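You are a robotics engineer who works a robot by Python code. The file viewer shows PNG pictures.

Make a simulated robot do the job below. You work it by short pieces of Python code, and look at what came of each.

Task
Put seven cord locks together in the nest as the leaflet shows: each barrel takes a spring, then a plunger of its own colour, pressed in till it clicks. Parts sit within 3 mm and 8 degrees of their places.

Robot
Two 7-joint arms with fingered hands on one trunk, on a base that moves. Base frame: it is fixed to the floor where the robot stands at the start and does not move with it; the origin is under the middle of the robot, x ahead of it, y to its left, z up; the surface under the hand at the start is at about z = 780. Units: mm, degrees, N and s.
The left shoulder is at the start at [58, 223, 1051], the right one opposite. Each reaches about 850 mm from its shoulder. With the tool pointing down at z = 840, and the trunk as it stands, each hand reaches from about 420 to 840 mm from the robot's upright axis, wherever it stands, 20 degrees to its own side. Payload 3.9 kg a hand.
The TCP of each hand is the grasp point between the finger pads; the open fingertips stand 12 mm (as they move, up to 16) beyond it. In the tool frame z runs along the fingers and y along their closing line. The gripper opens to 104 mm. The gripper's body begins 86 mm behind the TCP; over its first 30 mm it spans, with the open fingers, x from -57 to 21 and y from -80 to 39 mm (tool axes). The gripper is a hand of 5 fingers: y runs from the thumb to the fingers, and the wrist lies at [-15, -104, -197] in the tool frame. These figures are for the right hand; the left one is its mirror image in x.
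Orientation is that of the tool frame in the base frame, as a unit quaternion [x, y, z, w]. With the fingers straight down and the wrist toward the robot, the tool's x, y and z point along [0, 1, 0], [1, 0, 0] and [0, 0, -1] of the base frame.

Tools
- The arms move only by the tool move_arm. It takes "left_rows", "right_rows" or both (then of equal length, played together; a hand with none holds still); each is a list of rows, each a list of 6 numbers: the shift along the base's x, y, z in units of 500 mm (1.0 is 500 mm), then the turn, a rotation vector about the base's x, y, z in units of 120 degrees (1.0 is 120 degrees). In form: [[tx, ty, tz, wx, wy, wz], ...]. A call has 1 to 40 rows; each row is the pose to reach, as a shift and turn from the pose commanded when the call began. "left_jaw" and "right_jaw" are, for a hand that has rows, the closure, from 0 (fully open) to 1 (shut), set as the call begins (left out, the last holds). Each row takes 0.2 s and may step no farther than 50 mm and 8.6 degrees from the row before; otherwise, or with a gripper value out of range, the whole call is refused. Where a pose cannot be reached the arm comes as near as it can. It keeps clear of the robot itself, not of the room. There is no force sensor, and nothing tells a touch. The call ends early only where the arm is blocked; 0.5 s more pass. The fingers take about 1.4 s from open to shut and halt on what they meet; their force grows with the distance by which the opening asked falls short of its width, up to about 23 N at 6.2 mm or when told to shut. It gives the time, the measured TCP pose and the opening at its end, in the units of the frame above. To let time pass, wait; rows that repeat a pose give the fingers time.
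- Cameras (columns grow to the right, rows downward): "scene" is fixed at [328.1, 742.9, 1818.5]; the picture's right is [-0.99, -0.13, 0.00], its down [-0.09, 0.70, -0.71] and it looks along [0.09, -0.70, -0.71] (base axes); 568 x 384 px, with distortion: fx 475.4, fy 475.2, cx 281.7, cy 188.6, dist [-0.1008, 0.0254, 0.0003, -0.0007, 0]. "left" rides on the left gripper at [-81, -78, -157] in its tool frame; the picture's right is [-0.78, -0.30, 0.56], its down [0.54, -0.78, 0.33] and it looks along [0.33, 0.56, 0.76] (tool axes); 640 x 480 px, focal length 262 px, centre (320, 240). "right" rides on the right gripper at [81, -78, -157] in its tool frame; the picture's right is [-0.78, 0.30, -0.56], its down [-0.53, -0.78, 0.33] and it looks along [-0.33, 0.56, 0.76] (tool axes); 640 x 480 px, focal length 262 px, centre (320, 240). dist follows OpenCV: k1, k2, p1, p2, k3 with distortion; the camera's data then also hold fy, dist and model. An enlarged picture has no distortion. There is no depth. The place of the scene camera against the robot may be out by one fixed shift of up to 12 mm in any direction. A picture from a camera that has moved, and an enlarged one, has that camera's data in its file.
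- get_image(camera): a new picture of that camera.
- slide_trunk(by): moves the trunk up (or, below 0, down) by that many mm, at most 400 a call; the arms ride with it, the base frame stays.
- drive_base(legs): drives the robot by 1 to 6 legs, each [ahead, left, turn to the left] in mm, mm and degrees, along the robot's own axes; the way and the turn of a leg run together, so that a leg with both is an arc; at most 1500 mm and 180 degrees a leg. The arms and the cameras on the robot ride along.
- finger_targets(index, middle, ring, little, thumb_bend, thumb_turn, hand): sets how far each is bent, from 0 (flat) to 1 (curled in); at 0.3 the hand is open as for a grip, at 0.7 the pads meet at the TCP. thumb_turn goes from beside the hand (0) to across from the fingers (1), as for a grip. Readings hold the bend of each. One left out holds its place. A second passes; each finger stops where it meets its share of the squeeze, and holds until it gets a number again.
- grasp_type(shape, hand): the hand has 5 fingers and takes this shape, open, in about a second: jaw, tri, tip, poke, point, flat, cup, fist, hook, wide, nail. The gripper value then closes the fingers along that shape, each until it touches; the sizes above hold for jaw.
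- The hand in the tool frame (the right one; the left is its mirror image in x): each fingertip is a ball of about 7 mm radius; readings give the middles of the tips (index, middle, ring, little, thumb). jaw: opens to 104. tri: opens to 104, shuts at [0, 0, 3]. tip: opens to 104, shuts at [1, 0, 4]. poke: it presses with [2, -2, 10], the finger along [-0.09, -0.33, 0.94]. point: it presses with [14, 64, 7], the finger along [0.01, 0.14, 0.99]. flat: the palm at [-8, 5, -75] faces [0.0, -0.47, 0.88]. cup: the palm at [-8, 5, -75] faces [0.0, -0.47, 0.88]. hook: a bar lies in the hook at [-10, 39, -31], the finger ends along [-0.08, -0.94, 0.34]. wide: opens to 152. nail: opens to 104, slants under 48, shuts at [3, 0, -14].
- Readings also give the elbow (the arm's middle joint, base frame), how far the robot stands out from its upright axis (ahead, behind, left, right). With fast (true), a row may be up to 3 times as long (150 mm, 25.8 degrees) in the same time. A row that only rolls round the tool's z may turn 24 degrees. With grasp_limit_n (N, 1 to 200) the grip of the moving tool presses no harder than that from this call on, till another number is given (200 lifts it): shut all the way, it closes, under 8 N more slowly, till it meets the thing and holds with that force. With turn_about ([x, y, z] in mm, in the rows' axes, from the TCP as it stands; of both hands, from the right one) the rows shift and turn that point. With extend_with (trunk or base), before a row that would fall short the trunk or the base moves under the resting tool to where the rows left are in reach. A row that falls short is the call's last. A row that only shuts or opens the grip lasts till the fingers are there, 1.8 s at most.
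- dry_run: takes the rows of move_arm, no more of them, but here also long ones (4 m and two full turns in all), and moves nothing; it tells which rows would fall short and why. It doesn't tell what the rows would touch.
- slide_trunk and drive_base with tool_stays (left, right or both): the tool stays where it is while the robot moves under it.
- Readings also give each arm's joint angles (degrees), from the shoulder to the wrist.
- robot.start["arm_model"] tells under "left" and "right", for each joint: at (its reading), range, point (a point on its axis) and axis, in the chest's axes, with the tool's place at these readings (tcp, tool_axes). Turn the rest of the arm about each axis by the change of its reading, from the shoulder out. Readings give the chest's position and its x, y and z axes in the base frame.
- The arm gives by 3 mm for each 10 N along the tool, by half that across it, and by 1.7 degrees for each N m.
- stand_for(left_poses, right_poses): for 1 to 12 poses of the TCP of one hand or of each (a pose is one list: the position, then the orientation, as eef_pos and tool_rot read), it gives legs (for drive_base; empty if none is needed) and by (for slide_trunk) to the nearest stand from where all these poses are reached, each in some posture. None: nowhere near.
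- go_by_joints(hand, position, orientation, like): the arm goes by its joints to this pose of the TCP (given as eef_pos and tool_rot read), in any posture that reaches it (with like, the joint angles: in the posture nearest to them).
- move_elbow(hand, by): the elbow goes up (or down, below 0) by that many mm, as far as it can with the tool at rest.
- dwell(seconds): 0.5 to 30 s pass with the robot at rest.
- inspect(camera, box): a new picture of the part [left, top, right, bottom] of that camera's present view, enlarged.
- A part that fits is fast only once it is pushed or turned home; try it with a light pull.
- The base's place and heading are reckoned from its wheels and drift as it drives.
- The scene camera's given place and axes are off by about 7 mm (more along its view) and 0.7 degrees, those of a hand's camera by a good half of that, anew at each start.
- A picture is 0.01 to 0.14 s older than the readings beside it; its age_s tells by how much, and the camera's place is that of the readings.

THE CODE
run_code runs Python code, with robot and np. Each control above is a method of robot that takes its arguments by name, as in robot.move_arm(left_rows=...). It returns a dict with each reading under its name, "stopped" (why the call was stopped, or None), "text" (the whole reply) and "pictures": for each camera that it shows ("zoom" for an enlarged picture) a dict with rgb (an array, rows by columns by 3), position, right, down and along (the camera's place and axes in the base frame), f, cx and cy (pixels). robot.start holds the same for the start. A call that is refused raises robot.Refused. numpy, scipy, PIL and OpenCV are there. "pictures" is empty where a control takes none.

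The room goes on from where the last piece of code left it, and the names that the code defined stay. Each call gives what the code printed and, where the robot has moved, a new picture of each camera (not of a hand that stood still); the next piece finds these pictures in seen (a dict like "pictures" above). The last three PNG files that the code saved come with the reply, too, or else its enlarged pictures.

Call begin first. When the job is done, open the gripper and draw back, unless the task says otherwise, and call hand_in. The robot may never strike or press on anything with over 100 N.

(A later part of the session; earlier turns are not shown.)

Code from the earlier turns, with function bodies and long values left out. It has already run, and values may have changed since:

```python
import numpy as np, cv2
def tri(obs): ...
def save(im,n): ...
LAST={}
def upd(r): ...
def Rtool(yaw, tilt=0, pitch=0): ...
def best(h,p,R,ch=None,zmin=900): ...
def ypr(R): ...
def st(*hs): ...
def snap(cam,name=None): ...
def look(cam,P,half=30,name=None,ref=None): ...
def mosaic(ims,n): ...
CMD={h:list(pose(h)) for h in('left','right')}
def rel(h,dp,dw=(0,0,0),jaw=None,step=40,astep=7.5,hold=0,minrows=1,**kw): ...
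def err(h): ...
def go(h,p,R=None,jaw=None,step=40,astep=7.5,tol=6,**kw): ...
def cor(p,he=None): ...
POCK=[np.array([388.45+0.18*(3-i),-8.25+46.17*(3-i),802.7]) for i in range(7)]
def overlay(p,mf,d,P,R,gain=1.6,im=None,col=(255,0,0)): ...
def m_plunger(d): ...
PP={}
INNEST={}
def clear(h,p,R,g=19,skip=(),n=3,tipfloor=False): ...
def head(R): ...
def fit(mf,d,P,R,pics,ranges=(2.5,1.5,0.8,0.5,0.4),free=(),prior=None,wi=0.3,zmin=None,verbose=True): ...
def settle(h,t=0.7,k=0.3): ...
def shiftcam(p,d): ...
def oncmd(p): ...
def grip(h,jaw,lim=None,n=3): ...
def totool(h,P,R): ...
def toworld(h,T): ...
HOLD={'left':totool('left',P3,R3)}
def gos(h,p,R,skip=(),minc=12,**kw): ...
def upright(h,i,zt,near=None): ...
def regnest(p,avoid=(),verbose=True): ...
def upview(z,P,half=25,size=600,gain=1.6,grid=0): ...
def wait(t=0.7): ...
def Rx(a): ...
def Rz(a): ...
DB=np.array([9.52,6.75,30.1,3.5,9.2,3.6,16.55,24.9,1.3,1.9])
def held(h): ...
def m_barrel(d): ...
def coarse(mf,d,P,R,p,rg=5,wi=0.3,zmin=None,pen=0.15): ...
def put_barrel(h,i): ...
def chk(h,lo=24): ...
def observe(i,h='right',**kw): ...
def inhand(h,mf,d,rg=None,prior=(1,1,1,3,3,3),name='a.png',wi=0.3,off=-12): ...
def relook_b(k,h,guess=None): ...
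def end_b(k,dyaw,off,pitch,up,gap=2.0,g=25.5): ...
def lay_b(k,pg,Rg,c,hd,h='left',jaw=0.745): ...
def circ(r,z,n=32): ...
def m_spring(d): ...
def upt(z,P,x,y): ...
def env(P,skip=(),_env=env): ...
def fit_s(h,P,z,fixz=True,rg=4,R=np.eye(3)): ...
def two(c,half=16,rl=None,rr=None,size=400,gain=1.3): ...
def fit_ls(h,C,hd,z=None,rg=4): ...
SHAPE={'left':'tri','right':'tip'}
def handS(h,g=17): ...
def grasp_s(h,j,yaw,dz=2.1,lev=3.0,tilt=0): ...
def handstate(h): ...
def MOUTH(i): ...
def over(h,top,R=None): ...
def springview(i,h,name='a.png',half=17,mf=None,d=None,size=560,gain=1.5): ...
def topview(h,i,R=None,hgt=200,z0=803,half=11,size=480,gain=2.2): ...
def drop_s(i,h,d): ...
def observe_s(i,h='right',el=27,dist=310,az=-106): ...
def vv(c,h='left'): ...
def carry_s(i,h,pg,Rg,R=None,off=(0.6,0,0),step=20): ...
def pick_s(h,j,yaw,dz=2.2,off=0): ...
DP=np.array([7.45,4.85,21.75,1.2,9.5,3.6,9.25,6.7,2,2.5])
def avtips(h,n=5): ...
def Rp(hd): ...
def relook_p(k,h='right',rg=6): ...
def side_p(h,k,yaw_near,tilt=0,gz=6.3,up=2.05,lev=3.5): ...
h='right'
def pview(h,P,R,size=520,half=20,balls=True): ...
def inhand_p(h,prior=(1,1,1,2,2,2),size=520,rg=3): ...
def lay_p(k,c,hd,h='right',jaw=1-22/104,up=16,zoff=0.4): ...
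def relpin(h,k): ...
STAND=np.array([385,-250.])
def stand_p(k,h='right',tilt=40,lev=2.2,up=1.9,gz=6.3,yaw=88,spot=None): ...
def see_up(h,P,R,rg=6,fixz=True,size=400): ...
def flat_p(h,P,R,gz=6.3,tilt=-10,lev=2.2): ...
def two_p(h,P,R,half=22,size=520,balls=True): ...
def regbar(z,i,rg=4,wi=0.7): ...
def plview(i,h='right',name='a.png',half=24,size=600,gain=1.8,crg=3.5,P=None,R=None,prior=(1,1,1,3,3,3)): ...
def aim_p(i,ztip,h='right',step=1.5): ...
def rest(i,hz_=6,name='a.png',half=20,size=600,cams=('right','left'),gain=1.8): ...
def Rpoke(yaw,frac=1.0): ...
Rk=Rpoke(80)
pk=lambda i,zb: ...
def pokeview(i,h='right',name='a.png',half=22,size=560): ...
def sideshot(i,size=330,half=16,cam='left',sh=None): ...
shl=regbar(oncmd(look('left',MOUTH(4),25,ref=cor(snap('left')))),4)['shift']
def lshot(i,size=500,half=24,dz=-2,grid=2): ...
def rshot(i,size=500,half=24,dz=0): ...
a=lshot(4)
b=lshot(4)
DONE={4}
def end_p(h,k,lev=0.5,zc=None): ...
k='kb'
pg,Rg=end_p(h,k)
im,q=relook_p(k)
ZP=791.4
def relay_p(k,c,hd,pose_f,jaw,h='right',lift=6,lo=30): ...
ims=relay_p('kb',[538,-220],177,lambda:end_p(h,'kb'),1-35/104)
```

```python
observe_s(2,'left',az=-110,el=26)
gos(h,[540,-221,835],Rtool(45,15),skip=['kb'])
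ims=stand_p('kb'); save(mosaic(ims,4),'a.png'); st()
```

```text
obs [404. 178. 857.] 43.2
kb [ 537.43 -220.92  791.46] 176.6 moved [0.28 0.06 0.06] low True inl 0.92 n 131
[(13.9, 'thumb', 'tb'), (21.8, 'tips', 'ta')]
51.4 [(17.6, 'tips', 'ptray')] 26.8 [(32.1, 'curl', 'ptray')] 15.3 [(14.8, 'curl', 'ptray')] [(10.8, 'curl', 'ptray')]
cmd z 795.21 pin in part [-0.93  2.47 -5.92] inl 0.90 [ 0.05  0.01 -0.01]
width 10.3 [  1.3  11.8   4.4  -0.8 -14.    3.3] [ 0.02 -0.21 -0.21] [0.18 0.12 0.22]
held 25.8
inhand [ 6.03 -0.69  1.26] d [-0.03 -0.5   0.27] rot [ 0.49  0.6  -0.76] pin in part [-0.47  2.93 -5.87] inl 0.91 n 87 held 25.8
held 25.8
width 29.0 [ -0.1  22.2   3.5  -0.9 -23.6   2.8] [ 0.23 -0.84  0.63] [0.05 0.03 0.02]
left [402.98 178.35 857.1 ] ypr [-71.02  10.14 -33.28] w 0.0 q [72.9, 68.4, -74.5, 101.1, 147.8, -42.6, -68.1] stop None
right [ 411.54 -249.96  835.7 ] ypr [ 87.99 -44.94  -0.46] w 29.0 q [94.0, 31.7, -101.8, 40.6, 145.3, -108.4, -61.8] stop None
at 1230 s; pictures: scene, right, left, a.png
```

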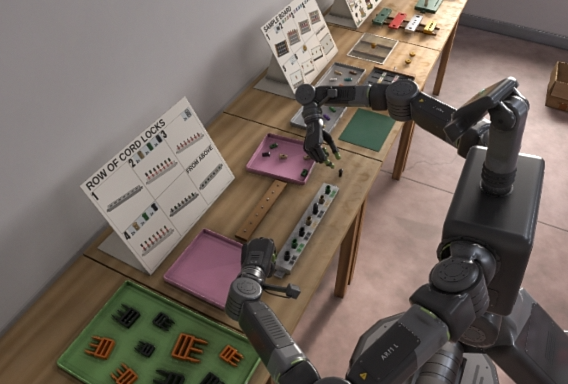

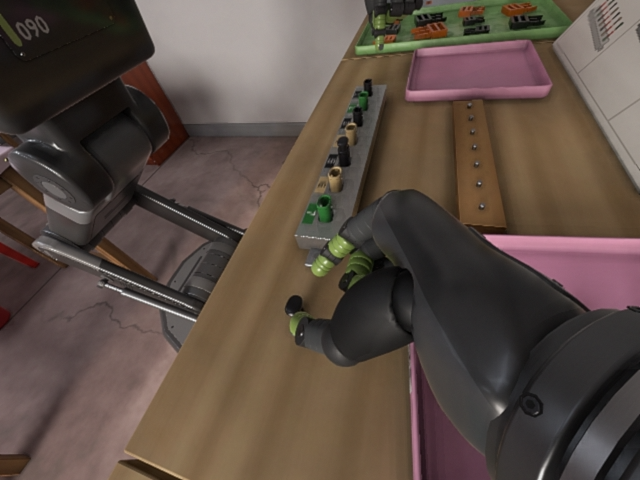

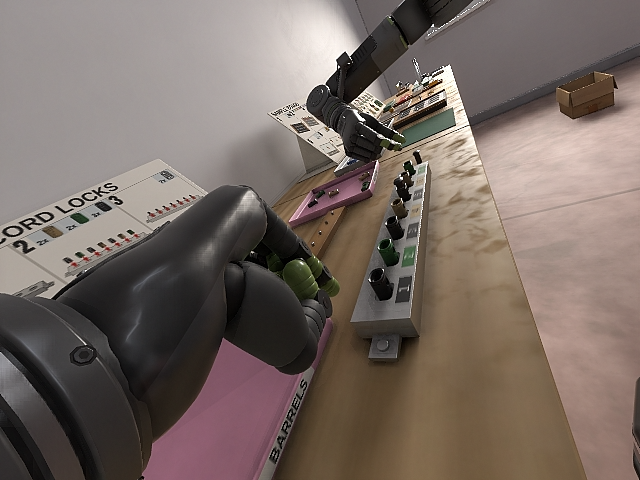

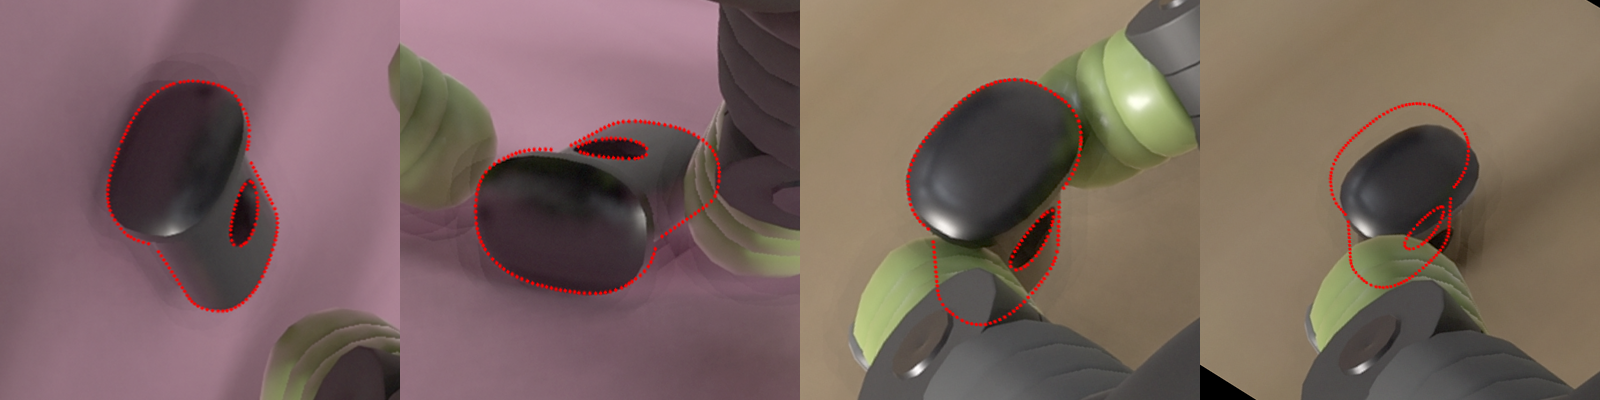

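```python
ZU=802.7
def approach_up(h='right'):
    gos(h,[430,-250,850],Rtool(75,-10)); settle(h,0.5)
    P1,R1,z1,a=see_up(h,np.r_[STAND+[1.5,-1.5],ZU],Rz(88))
    pg,Rg=flat_p(h,P1,R1); gos(h,pg+[0,0,45],Rg,jaw=1-20/104); go(h,pg+[0,0,24],Rg,step=10); settle(h)
    P2,R2,z2,b=see_up(h,P1,R1,rg=4)
    if np.linalg.norm(P2-P1)>3: save(mosaic([a,b],2),'a.png'); raise RuntimeError('doubtful')
    yaw=np.mean([np.degrees(np.arctan2(R[1,0],R[0,0])) for R in(R1,R2)]); R3=Rz(yaw); pg,Rg=flat_p(h,P2,R3); pg=pg+[0.4,0.4,-0.7]
    go(h,pg+[0,0,14],Rg,step=6); go(h,pg,Rg,step=3); wait(0.5)
    ims,Z=two_p(h,P2,R3,size=400); save(mosaic([a,b]+ims,4),'a.png'); return P2,R3
P3,R3=approach_up()
```

```text
up [ 387.46 -250.61  802.7 ] moved [ 0.96  0.89 -0.  ] yaw 84.7 inl 0.82 n 94
up [ 386.66 -251.16  802.7 ] moved [-0.81 -0.54 -0.  ] yaw 83.7 inl 0.89 n 76
at 1239 s; pictures: scene, right, a.png
```

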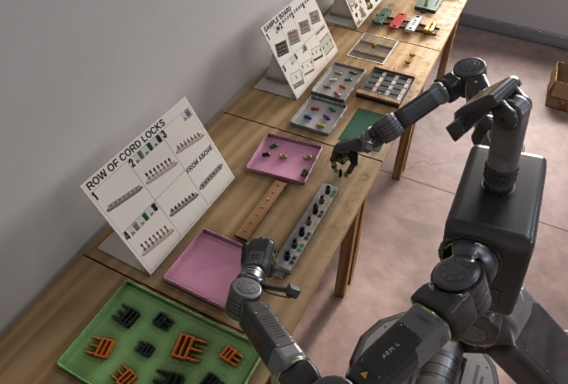

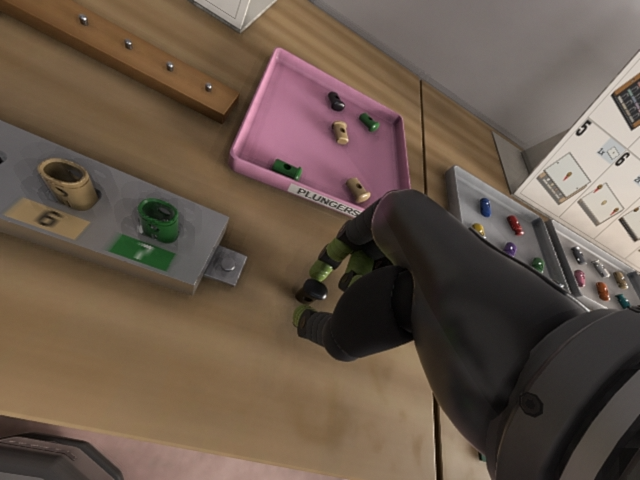

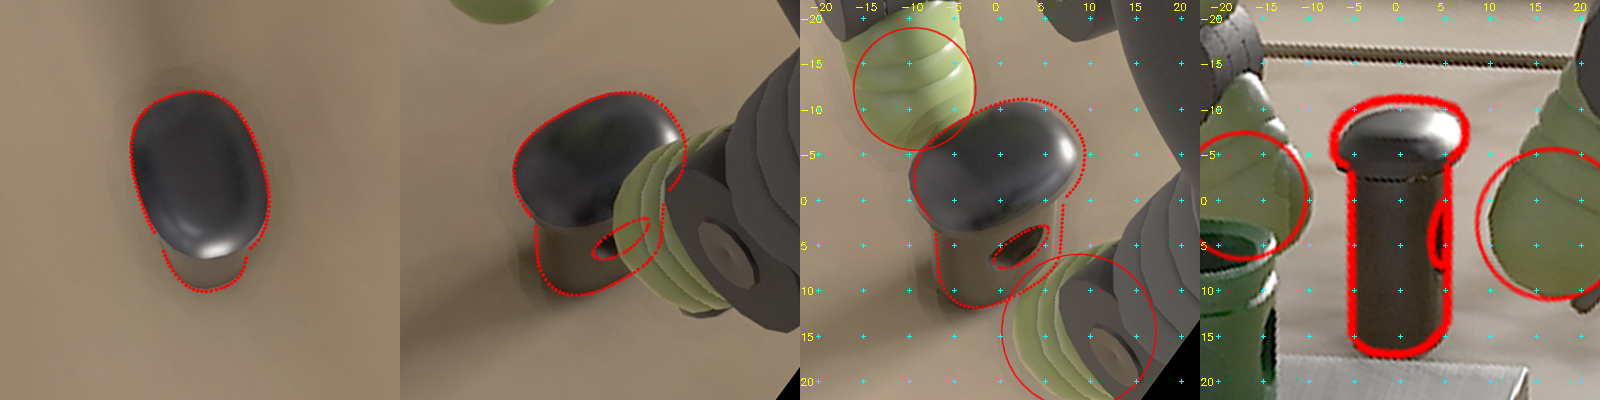

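```python
def take_to(i,P3,R3,h='right'):
    pg,Rg=CMD[h][0].copy(),CMD[h][1].copy()
    grip(h,1.0,3); wait(0.5); HOLD[h]=totool(h,P3+[-0.7,0.4,0],R3)
    go(h,pg+[0,0,3],Rg,step=1.5); go(h,pg+[0,0,10],Rg,step=4); wait(0.5); chk(h,20); ims,Z=two_p(h,*toworld(h,HOLD[h]),size=400,balls=False); save(mosaic(ims,2),'b.png')
    go(h,pg+[0,0,62],Rg,step=15); chk(h,20)
    P,R=upright(h,i,864); gos(h,P,R,step=25,minc=5); chk(h,20); P,R=upright(h,i,849); go(h,P,R,step=4); settle(h)
    plview(i)
take_to(2,P3,R3); st()
```

```text
width 4.1 [ 1.3 10.6  4.2 -0.1 -9.8  3. ] [-1.06 -0.8   0.41] [-0.29  0.16 -0.09]
shifts [-1.31  1.05 -0.85] [-0.03 -0.13  0.22] q 0.64 0.58 d [1.18 0.94 0.71] [0.51 0.51]
head rel [-0.44  2.54 25.97] tip rel [0.75 1.42 4.28] lean [-3.14  2.95] yaw -1.3 inl 0.64 n 152 held 20.4
left [403.79 179.06 857.5 ] ypr [-71.15  10.22 -33.18] w 0.0 q [73.4, 68.4, -74.9, 101.2, 147.8, -42.5, -68.0] stop None
right [389.34  39.53 845.3 ] ypr [  0.77 -10.04  -2.54] w 3.6 q [110.1, 17.2, -105.5, 115.9, 52.0, -74.0, 110.9] stop None
at 1249 s; pictures: scene, right, b.png, a.png
```

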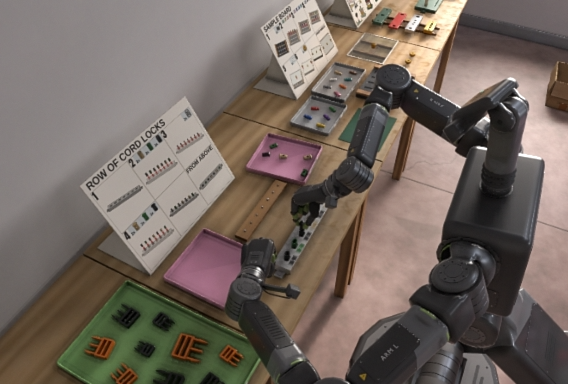

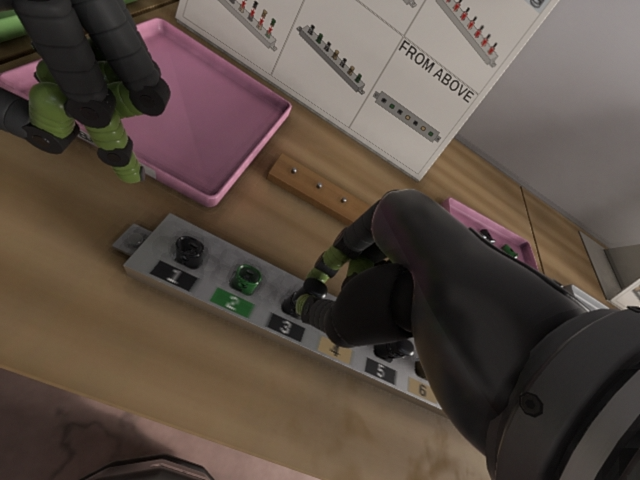

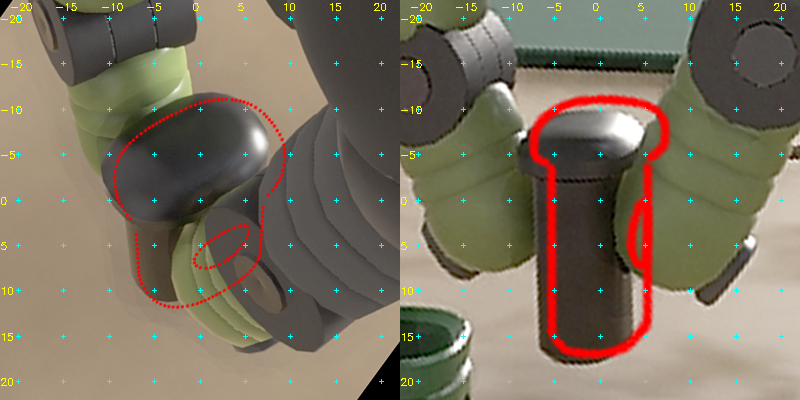

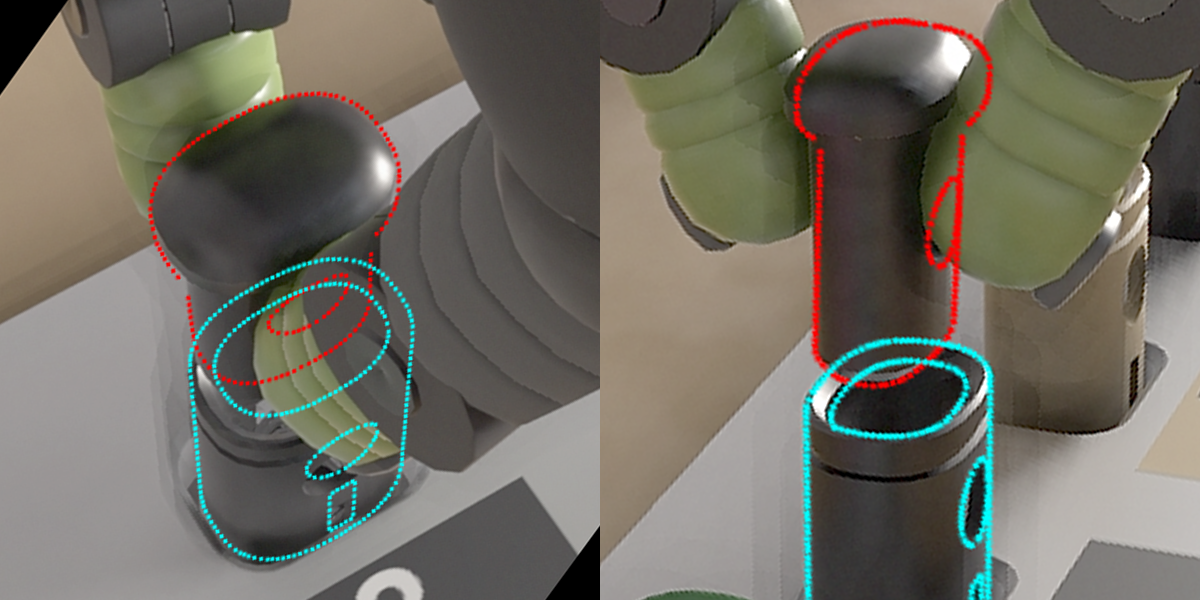

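```python
def plview(i,h='right',name='a.png',half=24,size=600,gain=1.8,crg=3.5,prior=(1.5,1.5,1.5,.5,.5,1.5)):
    o='left' if h=='right' else 'right'; P,R=toworld(h,HOLD[h]); ims=[]; Pb=MOUTH(i); c=(P+Pb-[0,0,10])/2
    ref=cor(snap(h)); zr=regnest(oncmd(look(h,POCK[i]+[-6,0,8],50,ref=ref)),[(i,P[2]+5)],verbose=False); sh=zr.get('shift',np.zeros(3))
    z0=shiftcam(oncmd(look(h,c,half+3,ref=ref)),sh); z0['hands']=zr['hands']; z0['shift']=sh
    z1=regbar(oncmd(look(o,c,half+3,ref=cor(snap(o)))),i); z1['hands'][h]=z0['hands'][h]; Z=[z0,z1]; P=P+sh
    zm=Pb[2]+1.5 if P[2]-DP[2]<Pb[2]+1.5 else None
    cs=[coarse(m_plunger,DP,P,R,z,crg,0.6,zm,pen=0.05) for z in Z]; P0,res=tri([(z,*c_[0]) for z,c_ in zip(Z,cs)])
    P1,R1,_,q=fit(m_plunger,DP,P0,R,Z,prior=prior,ranges=(1.0,.7,.5),wi=0.6,verbose=False,zmin=zm)
    tip=P1-R1[:,2]*DP[2]; yaw=lambda R:(np.degrees(np.arctan2(R[1,0],R[0,0]))-90.2+90)%180-90
    print('shifts',sh,z1['shift'],'q %.2f'%z1['q'],'d',P1-P,res)
    print('head rel',P1-Pb,'tip rel',tip-Pb,'lean',np.degrees(R1[:2,2]),'yaw %.1f inl %.2f n %d'%(yaw(R1),q,fit.n),'held',held(h))
    for z in Z:
        im=overlay(z,m_plunger,DP,P1,R1,gain=gain); im=overlay(z,m_barrel,DB,Pb,Rz(90.2),im=im,col=(0,255,255))
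        ims.append(upview({**z,'rgb':im},c,half,size,gain=1,grid=0))
    if name: save(mosaic(ims,2),name)
    plview.T=totool(h,P1-sh,R1); plview.tip=tip-Pb; plview.sh=sh; plview.P=P1; plview.Z=Z
    return ims
HOLD[h]=(plview.T[0],HOLD[h][1]); plview(2);
```

```text
Traceback (most recent call last):
  File "code174", line 18, in <module>
    HOLD[h]=(plview.T[0],HOLD[h][1]); plview(2);
             ^^^^^^^^
AttributeError: 'function' object has no attribute 'T'
at 1249 s; pictures: none, as the robot has not moved
```

```python
HOLD[h]=(HOLD[h][0]+CMD[h][1].T@np.array([1.8,0.5,0]),HOLD[h][1]); plview(2);
```

```text
shifts [-0.76  0.23 -0.47] [-0.02 -0.12  0.22] q 0.62 d [-0.12  0.08  0.07] [0.23 0.23]
head rel [ 0.61  1.37 25.71] tip rel [0.69 1.25 3.96] lean [-0.2   0.31] yaw -0.0 inl 0.58 n 158 held 20.4
at 1249 s; pictures: a.png
```

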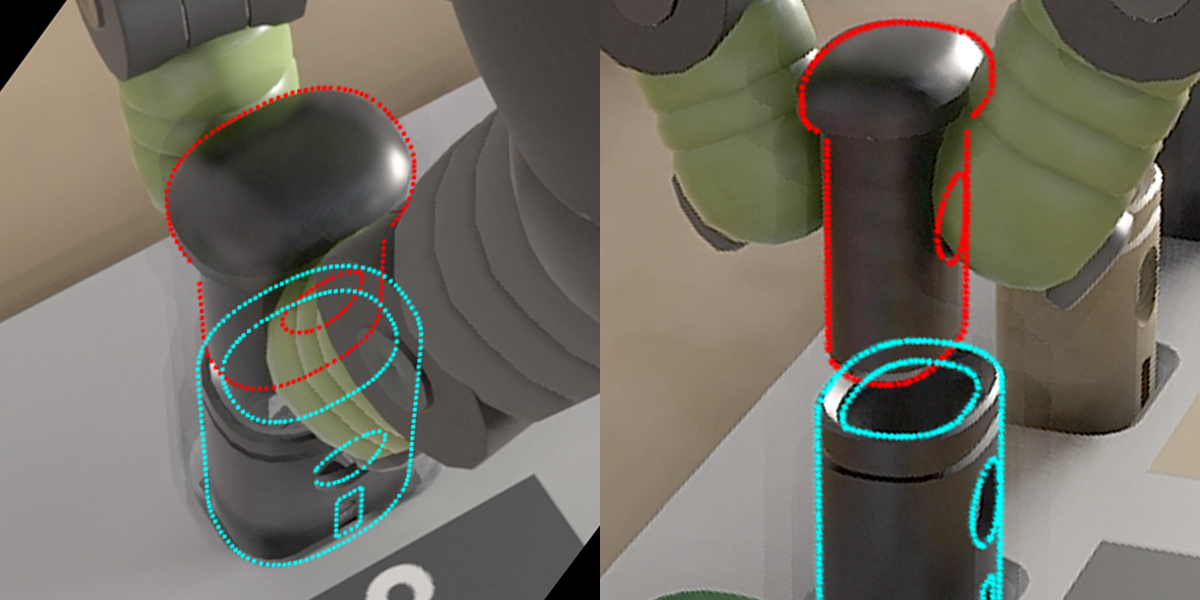

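```python
HOLD[h]=plview.T; aim_p(2,1.5); plview(2);
```

```text
shifts [-1.27 -0.02 -0.5 ] [-0.04 -0.16  0.29] q 0.66 d [-0.04  0.06 -0.04] [0.12 0.12]
head rel [-0.55 -0.19 23.18] tip rel [-0.48 -0.26  1.43] lean [-0.17  0.17] yaw 0.0 inl 0.61 n 147 held 20.4
at 1251 s; pictures: scene, a.png
```

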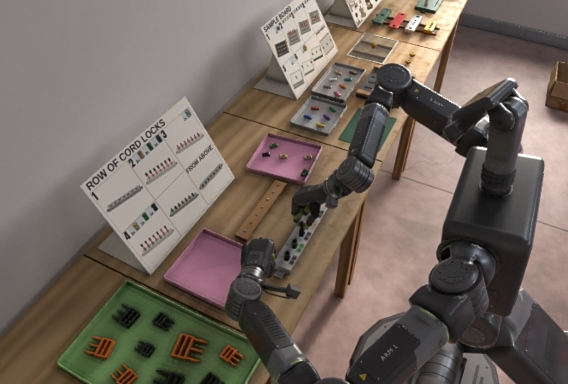

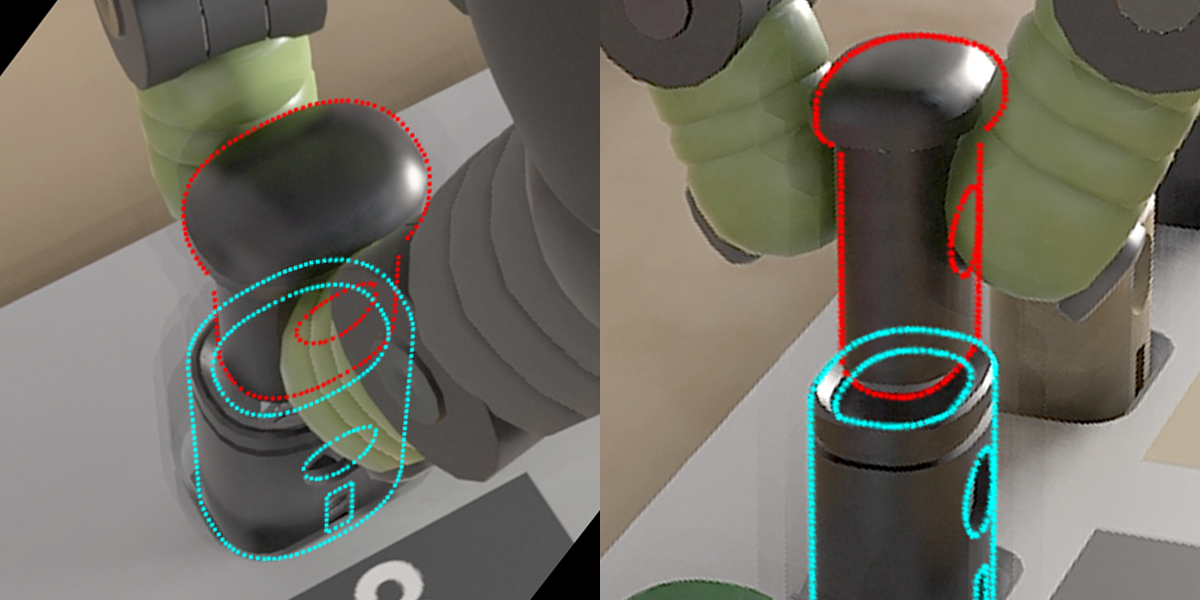

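```python
def insert_p(i,h='right',d=None):
    global shl
    shl=plview.Z[1]['shift']; d=-0.6*plview.tip[:2] if d is None else d
    rel(h,[d[0],d[1],0]); rel(h,[0,0,-8-plview.tip[2]],step=1.2); wait(0.5); ims=plview(i,name=None,size=420); a=lshot(i,420)
    if abs(plview.P[2]-MOUTH(i)[2]-13.75)>2: save(mosaic(ims+[a],3),'a.png'); raise RuntimeError('not in')
    grip(h,1-22/104); wait(0.5); rel(h,[0,0,26],step=8); wait(0.5); INNEST[i]=834.5
    save(mosaic(ims+[a,lshot(i,420)],4),'a.png'); rest(i,cams=('left',),name=None)
insert_p(2)
```

```text
shifts [-0.32  0.27 -0.24] [-0.6  -0.32  0.2 ] q 0.78 d [-0.24  0.11  0.02] [0.03 0.03]
head rel [ 0.49  0.3  14.07] tip rel [ 0.48  0.3  -7.68] lean [0.01 0.  ] yaw 0.1 inl 0.82 n 103 held 20.4
width 21.6 [  0.1  17.6   3.9  -0.4 -19.    5. ] [-0.33 -0.82  1.1 ] [0.23 0.08 0.08]
no edges
pocket 2 head underside above rim [(np.float64(1.21), 34)]
at 1258 s; pictures: scene, right, a.png
```

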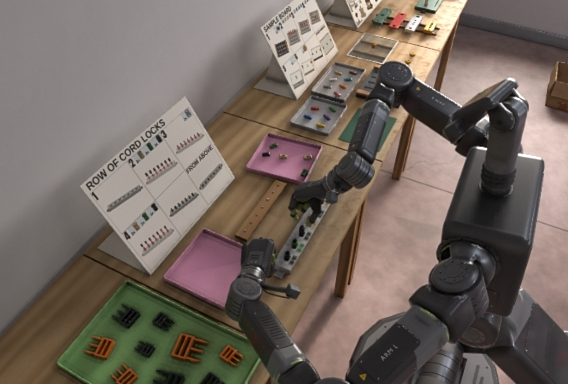

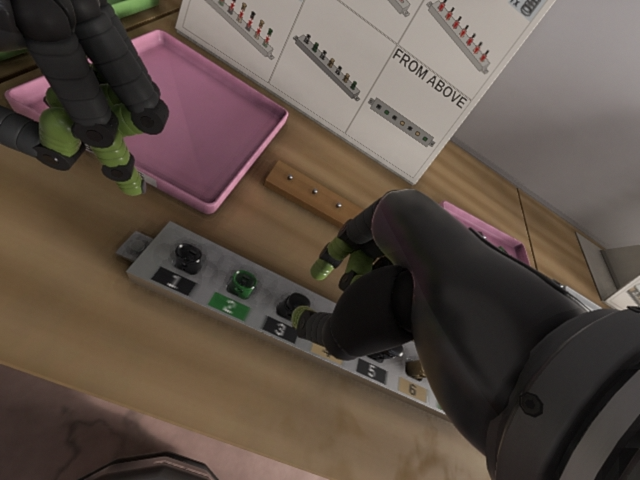

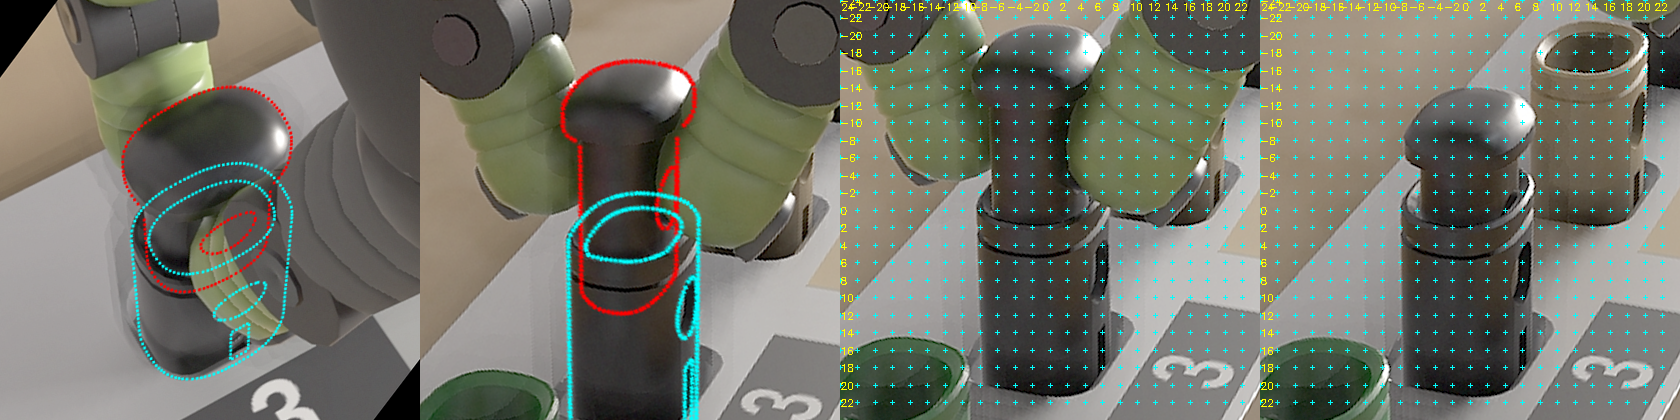

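```python
def pull_test(i,h='right',lift=4,size=420):
    global shl
    Ph=MOUTH(i)+[0,0,6.6]; pg,Rg=flat_p(h,Ph,Rz(90.2),gz=0.3)
    gos(h,pg+[0,0,28],Rg,minc=4,jaw=1-24/104); settle(h,0.5)
    zr=regnest(oncmd(look(h,POCK[i]+[-6,0,8],50,ref=cor(snap(h)))),[(i,835)],verbose=False); pg=pg-zr['shift']+[-0.2,0,0]
    shl=regbar(oncmd(look('left',MOUTH(i),25,ref=cor(snap('left')))),i)['shift']
    go(h,pg+[0,0,10],Rg,step=6); go(h,pg,Rg,step=3); wait(0.5); a=lshot(i,size)
    grip(h,1.0,2); wait(0.5); go(h,pg+[0,0,lift],Rg,step=1); wait(1.0); b=lshot(i,size); print('held',held(h))
    go(h,pg+[0,0,-0.3],Rg,step=1); wait(0.5); grip(h,1-24/104); go(h,pg+[0,0,30],Rg,step=8); wait(0.5); c=lshot(i,size)
    return [a,b,c]
save(mosaic(pull_test(2,size=520),3),'a.png')
```

```text
width 9.8 [  0.3  11.9   4.8   0.5 -13.9   2.9] [ 0.44 -1.22 -0.09] [ 0.03 -0.14  0.05]
held 25.8
width 20.3 [  0.1  19.2   4.6   0.4 -19.5   2.5] [ 0.3  -0.53 -0.09] [ 0.03 -0.14  0.05]
at 1273 s; pictures: scene, right, a.png
```

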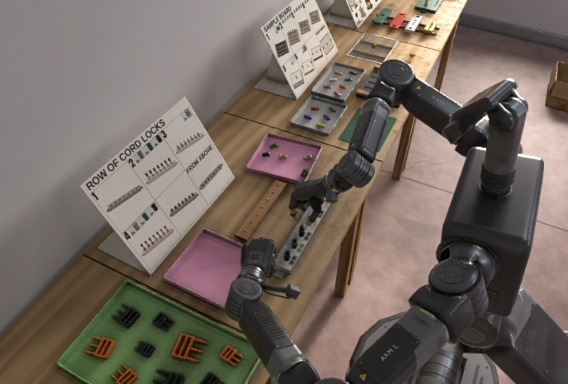

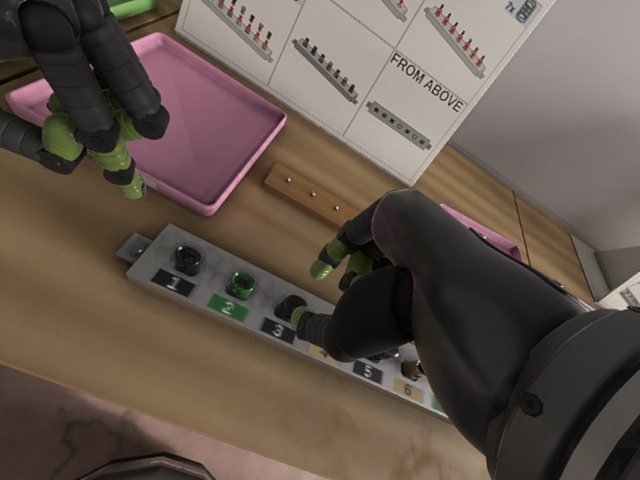

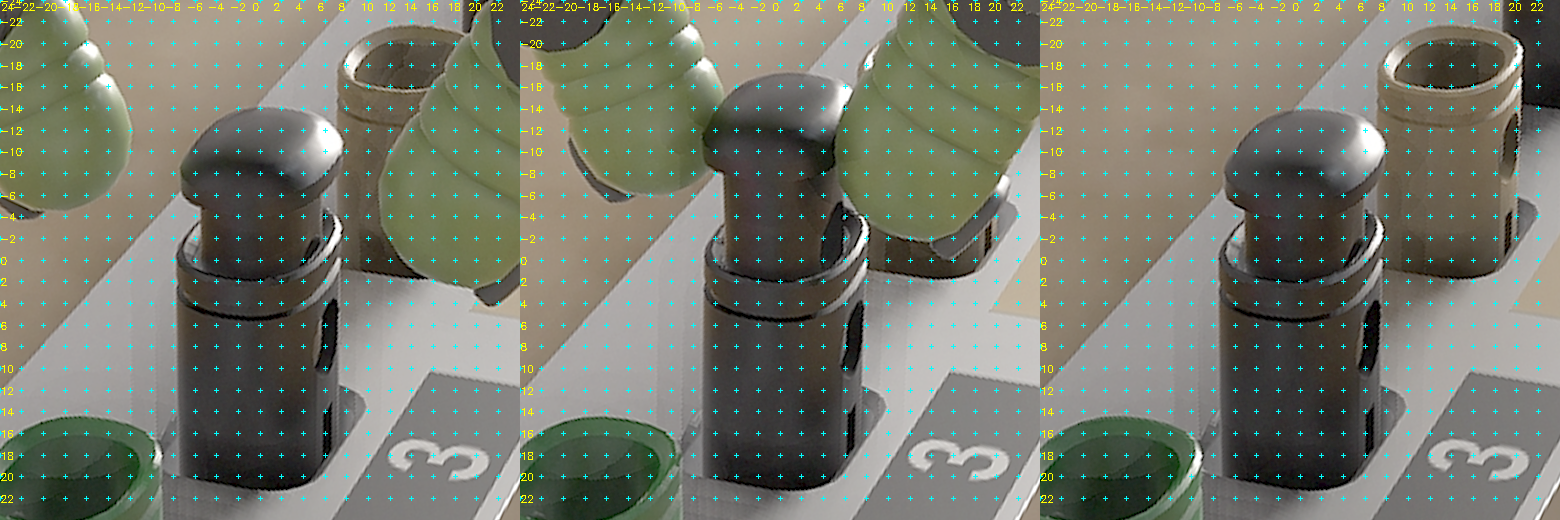

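```python
def shape(h,s,jaw=None):
    upd(robot.grasp_type(shape=s,hand=h)); SHAPE[h]=s
    if jaw is not None: grip(h,jaw,3)
def press_p(i,h='right',zs=(16,14,12,10),size=330):
    global shl
    if SHAPE[h]!='poke':
        gos(h,MOUTH(i)+[35,-15,62],Rtool(35,-5,-8),minc=5); shape(h,'poke')
    gos(h,pk(i,45),Rk,minc=8); go(h,pk(i,23),Rk,step=8); settle(h)
    zr=regnest(oncmd(look(h,POCK[i]+[-6,0,8],60,ref=cor(snap(h)))),[(i,835)]); sh=zr.get('shift',np.zeros(3))
    if np.linalg.norm(sh)>3.5: raise RuntimeError('registration')
    p=lambda zb: pk(i,zb)-sh+[-0.2,0.6,0]
    shl=regbar(oncmd(look('left',MOUTH(i),25,ref=cor(snap('left')))),i)['shift']
    go(h,p(19),Rk,step=2); wait(0.5); ims=[lshot(i,size,18,2)]; c=MOUTH(i)+[0,0,10]; a=upview(oncmd(look(h,c,26,ref=cor(snap(h)))),c,24,size,gain=1.7)
    for zb in zs:
        go(h,p(zb),Rk,step=1.5,tol=12); wait(0.5); print(zb,err(h)[0],LAST[h+'_fingertips'][0]); ims.append(lshot(i,size,18,2))
    b=upview(oncmd(look(h,c,26,ref=cor(snap(h)))),c,24,size,gain=1.7)
    go(h,p(26),Rk,step=3,tol=12); go(h,p(45),Rk,step=10); wait(0.5); ims.append(lshot(i,size,18,2))
    return ims+[a,b]
ims=press_p(2); save(mosaic(ims,4),'a.png'); st()
```

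```text
reg right [-0.71 -0.61 -0.22] n 279 inl 0.84
16 [ 1.02 -1.26  1.39] [2.0, 1.8, 3.5]
14 [-0.2  -0.53  1.19] [2.1, 0.1, 2.8]
12 [ 0.   -1.09  3.09] [2.2, 3.0, 4.3]
10 [ 0.21 -0.49  4.69] [1.9, -1.0, 2.9]
left [403.73 178.93 857.5 ] ypr [-71.15  10.22 -33.18] w 0.0 q [73.2, 68.4, -74.9, 101.0, 148.0, -42.6, -68.3] stop None
right [390.49  35.38 871.8 ] ypr [ 80.61  -5.21 -19.14] w 0.0 q [97.7, 35.1, -94.8, 101.5, 116.2, -33.0, -28.4] stop None
at 1290 s; pictures: scene, right, a.png
```

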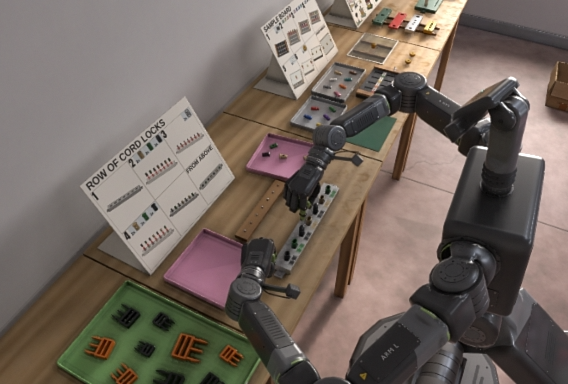

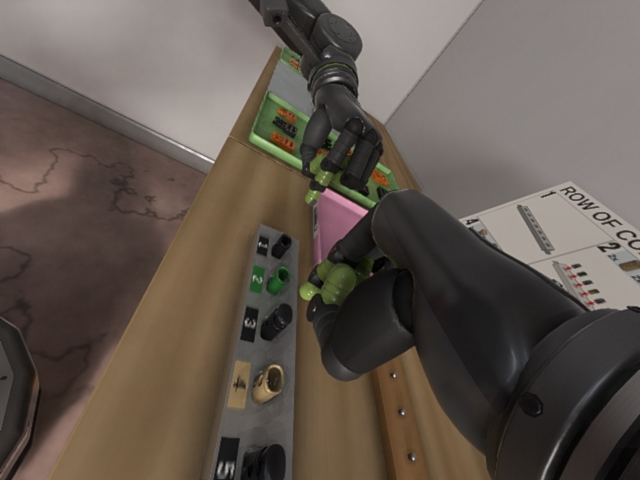

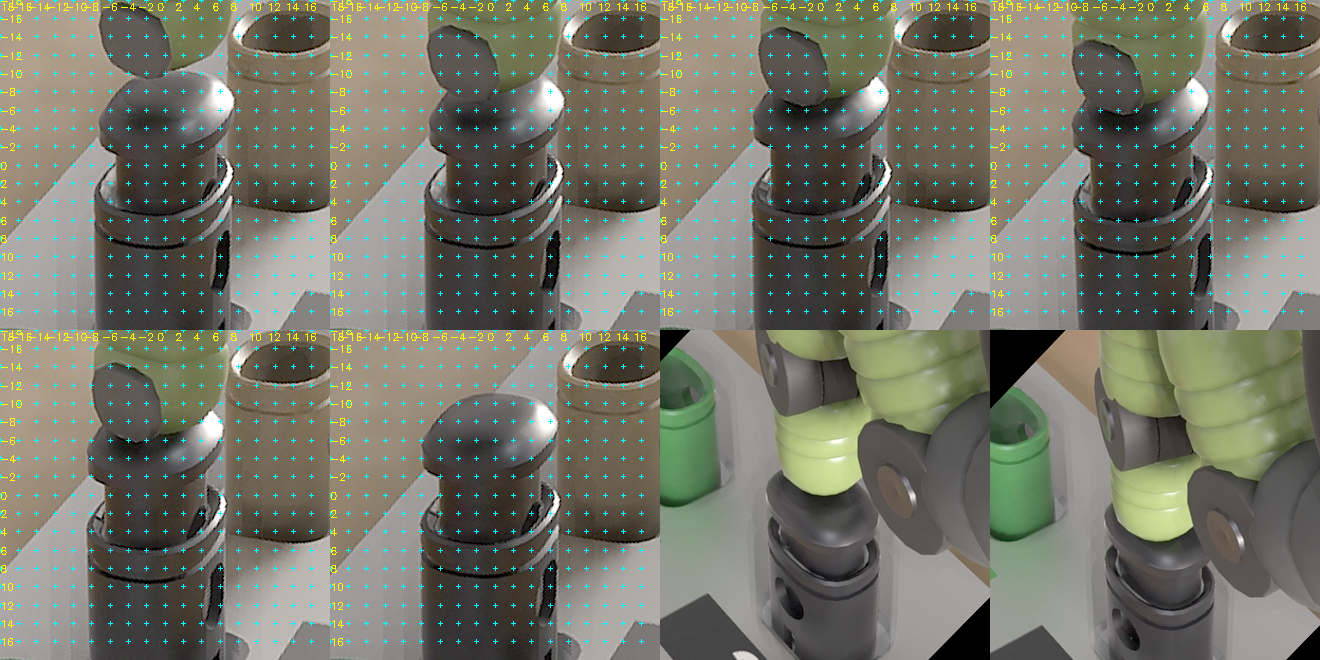

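```python
def to_tip(i,h='right'):
    gos(h,MOUTH(i)+[45,-15,66],Rtool(35,-5,-8),minc=5); shape(h,'tip',1-24/104)
to_tip(2); save(mosaic(pull_test(2,size=520),3),'a.png')
```

```text
width 25.9 [  0.6  18.8   4.   -0.3 -20.6   3.4] [ 0.04 -0.72  1.6 ] [ 0.12 -0.09 -0.07]
width 10.1 [  0.5  10.9   2.9  -0.4 -14.    3.1] [-0.83  0.6   0.38] [ 0.19 -0.11  0.06]
held 24.9
width 21.4 [  0.2  18.7   3.6  -0.3 -19.4   3.2] [-0.87 -0.48  0.08] [ 0.19 -0.11  0.06]
at 1309 s; pictures: scene, right, a.png
```

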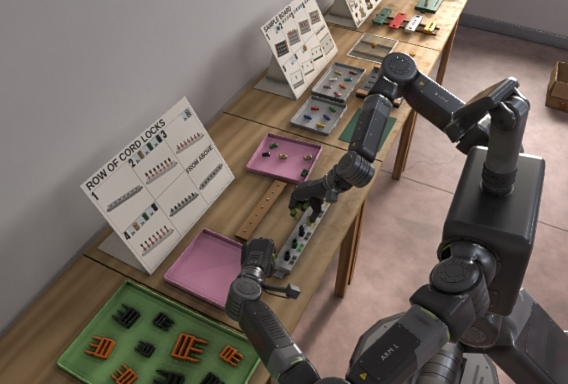

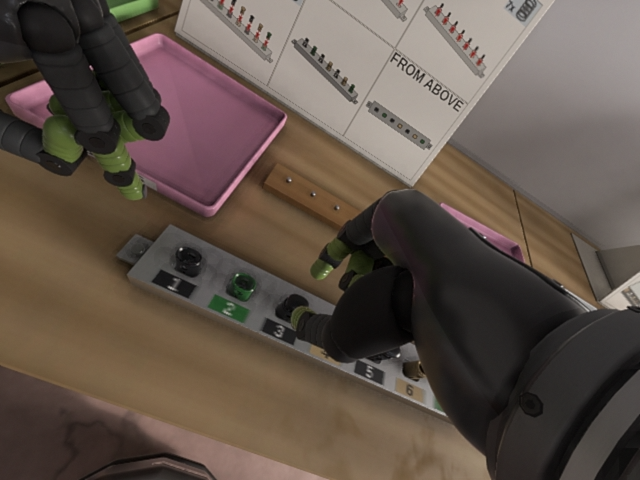

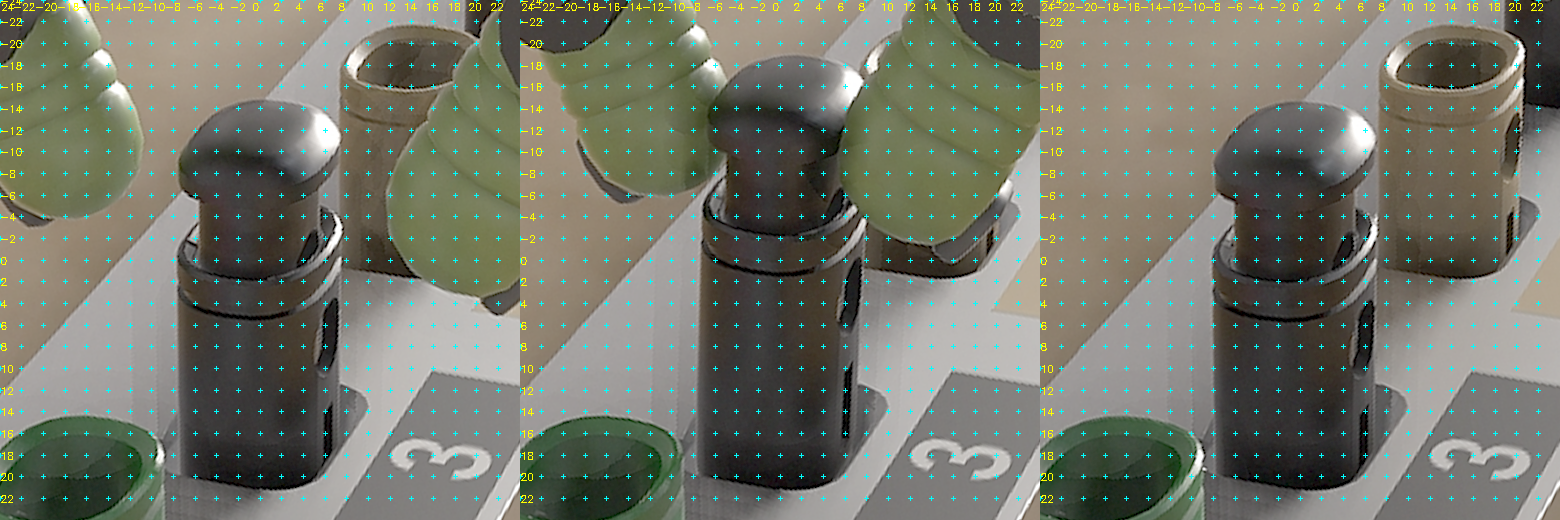

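```python
DONE.add(2); INNEST[4]=834.5
k='ta'; pf=lambda: side_p(h,'ta',-66,0,gz=8,up=1.8,lev=2.8)
pg,Rg=pf()
gos(h,[480,-100,875],Rtool(0,0)); gos(h,[560,-225,850],Rtool(-30,0)); gos(h,pg+[0,0,40],Rg,jaw=1-22/104); go(h,pg+[0,0,22],Rg,step=10); settle(h)
im,q=relook_p(k); save(im,'a.png'); st()
```

```text
ta [ 594.33 -240.47  791.4 ] 24.3 moved [-1.03  0.9   0.  ] low False inl 0.97 n 116
left [403.82 178.96 857.5 ] ypr [-71.15  10.22 -33.18] w 0.0 q [72.4, 68.0, -75.1, 100.4, 148.2, -42.5, -69.2] stop None
right [ 589.85 -243.89  818.3 ] ypr [-66.14  -0.24  -2.76] w 20.2 q [107.8, 17.2, -120.2, 61.1, 73.1, -83.4, 112.6] stop None
at 1315 s; pictures: scene, right, a.png
```

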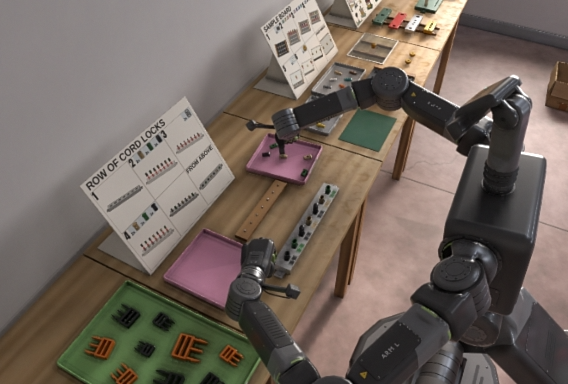

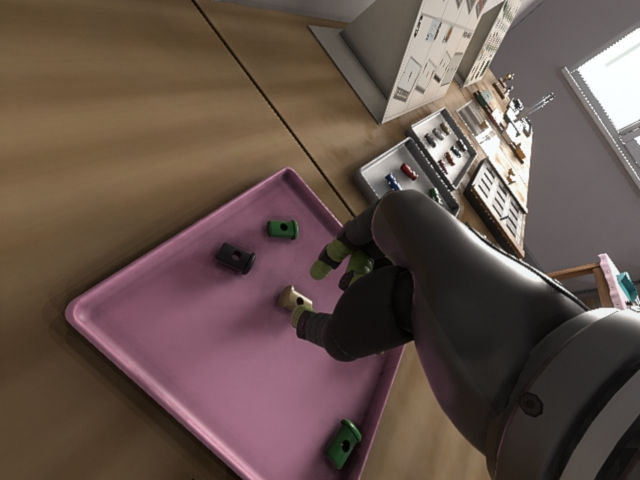

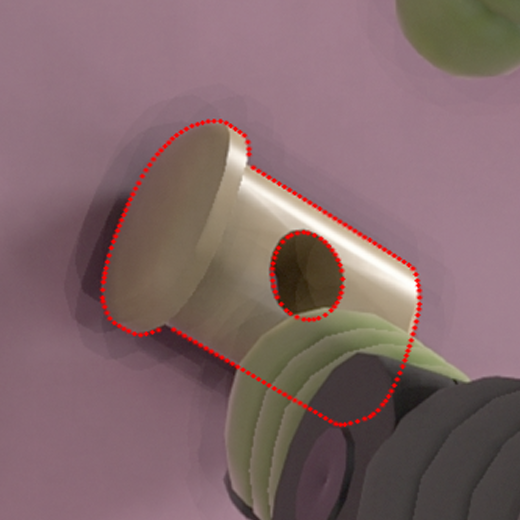

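```python
pf=lambda: side_p(h,'ta',-66,0,gz=7,up=1.7,lev=2.8)
ims=relay_p('ta',[538,-220],177,pf,1-22/104,lo=23); save(mosaic(ims,4),'a.png'); st()
```

```text
ta [ 594.32 -240.47  791.4 ] 24.3 moved [-0.  0.  0.] low False inl 0.97 n 116
[(22.5, 'idx', 'ga'), (29.9, 'tips', 'ga')]
end 42 [(24.3, 'thumb', 'tb'), (25.4, 'tips', 'tb')]
width 6.3 [  1.    9.8   4.8   0.2 -14.2   4.4] [-0.38 -0.17  0.41] [-0.15  0.19  0.02]
held 24.0
held 24.0
width 24.2 [  0.3  18.4   4.   -0.2 -23.    4.6] [-1.53 -1.79  1.21] [-0.12  0.07  0.02]
ta [ 537.22 -221.34  791.4 ] 177.8 moved [-0.78 -1.34  0.  ] low False inl 0.92 n 125
left [403.77 178.52 857.6 ] ypr [-71.15  10.22 -33.18] w 0.0 q [72.6, 68.1, -75.0, 100.6, 148.2, -42.5, -69.0] stop None
right [ 544.99 -221.17  818.2 ] ypr [87.02 -0.09 -2.79] w 23.8 q [94.5, 33.1, -91.9, 47.5, 129.6, -75.1, -80.5] stop None
at 1330 s; pictures: scene, right, a.png
```

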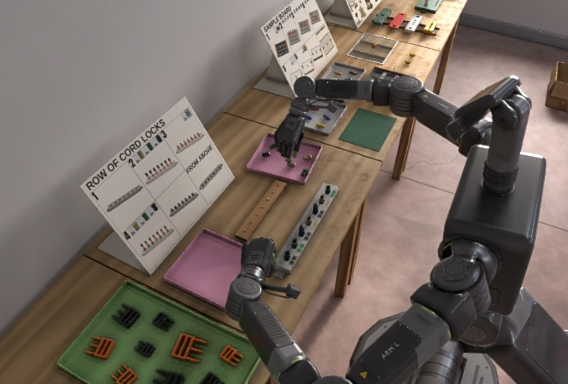

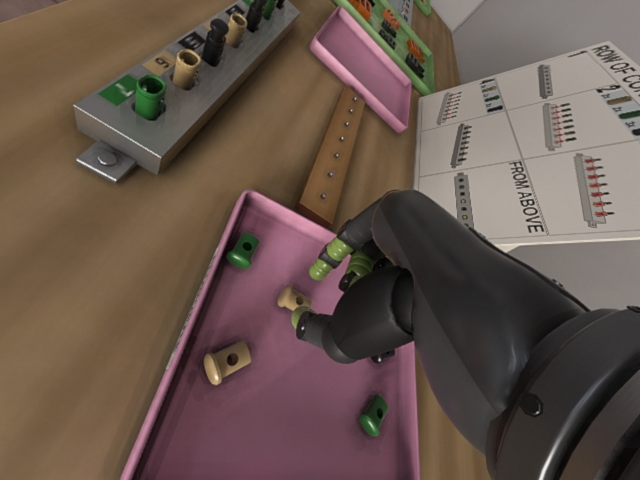

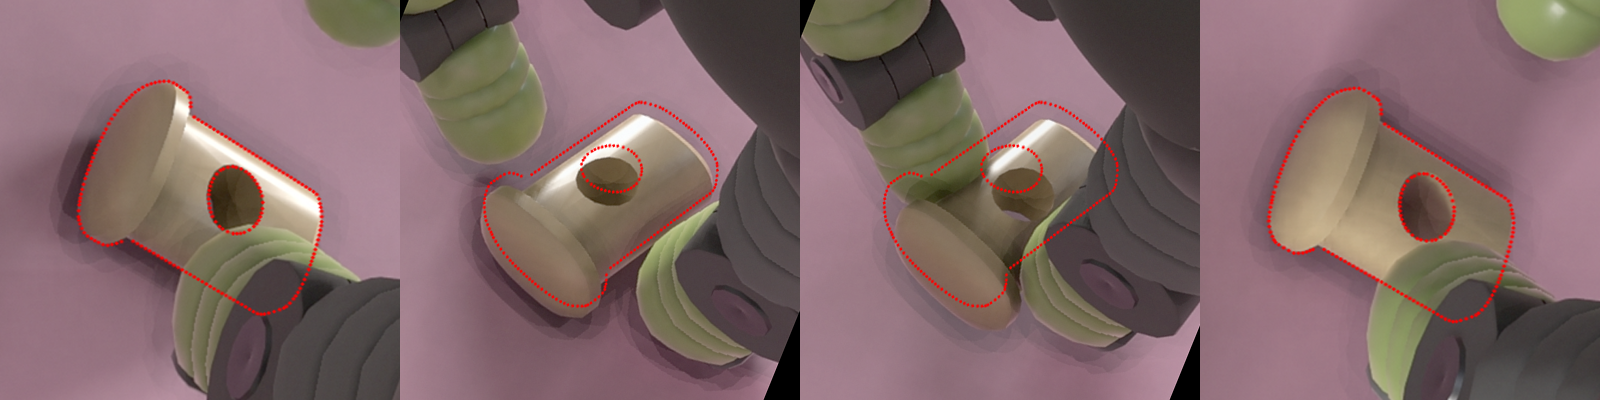

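```python
observe_s(3,'left',az=-110,el=27)
grip(h,1-30/104,3)
ims=stand_p('ta'); save(mosaic(ims,4),'a.png'); st()
```

```text
obs [405. 130. 861.] 40.3
width 31.1 [ -0.2  21.6   3.7   0.3 -23.    3.2] [-1.04 -0.74 -0.21] [-0.01  0.06  0.12]
ta [ 536.95 -221.57  791.2 ] 177.5 moved [-0.27 -0.23 -0.2 ] low True inl 0.99 n 136
[(13.1, 'thumb', 'tb'), (22.9, 'tips', 'tb')]
51.7 [(17.6, 'tips', 'ptray')] 26.7 [(32.1, 'curl', 'ptray')] 15.2 [(14.8, 'curl', 'ptray')] [(10.8, 'curl', 'ptray')]
cmd z 794.95 pin in part [-0.4   2.72 -6.23] inl 0.93 [-1.22 -0.45  0.65]
width 6.5 [  0.7  11.3   4.8  -1.1 -12.7   3.3] [-1.48 -0.33  0.35] [0.12 0.14 0.12]
held 26.3
inhand [ 6.4  -1.76  1.14] d [ 0.35 -1.57  0.15] rot [ 0.69  0.27 -1.94] pin in part [-1.64  3.07 -6.24] inl 0.95 n 83 held 27.5
held 27.5
width 30.3 [  0.   22.7   4.6  -0.1 -22.6   3.2] [-0.29  0.04  0.83] [-0.03 -0.09  0.05]
left [405.8  128.74 861.7 ] ypr [-71.16   9.86 -33.18] w 0.0 q [74.8, 63.4, -76.8, 103.9, 141.7, -36.1, -61.3] stop None
right [ 409.77 -250.06  835.  ] ypr [ 87.96 -44.89  -0.08] w 30.3 q [91.9, 31.3, -97.9, 39.6, 142.1, -109.2, -61.2] stop None
at 1352 s; pictures: scene, right, left, a.png
```

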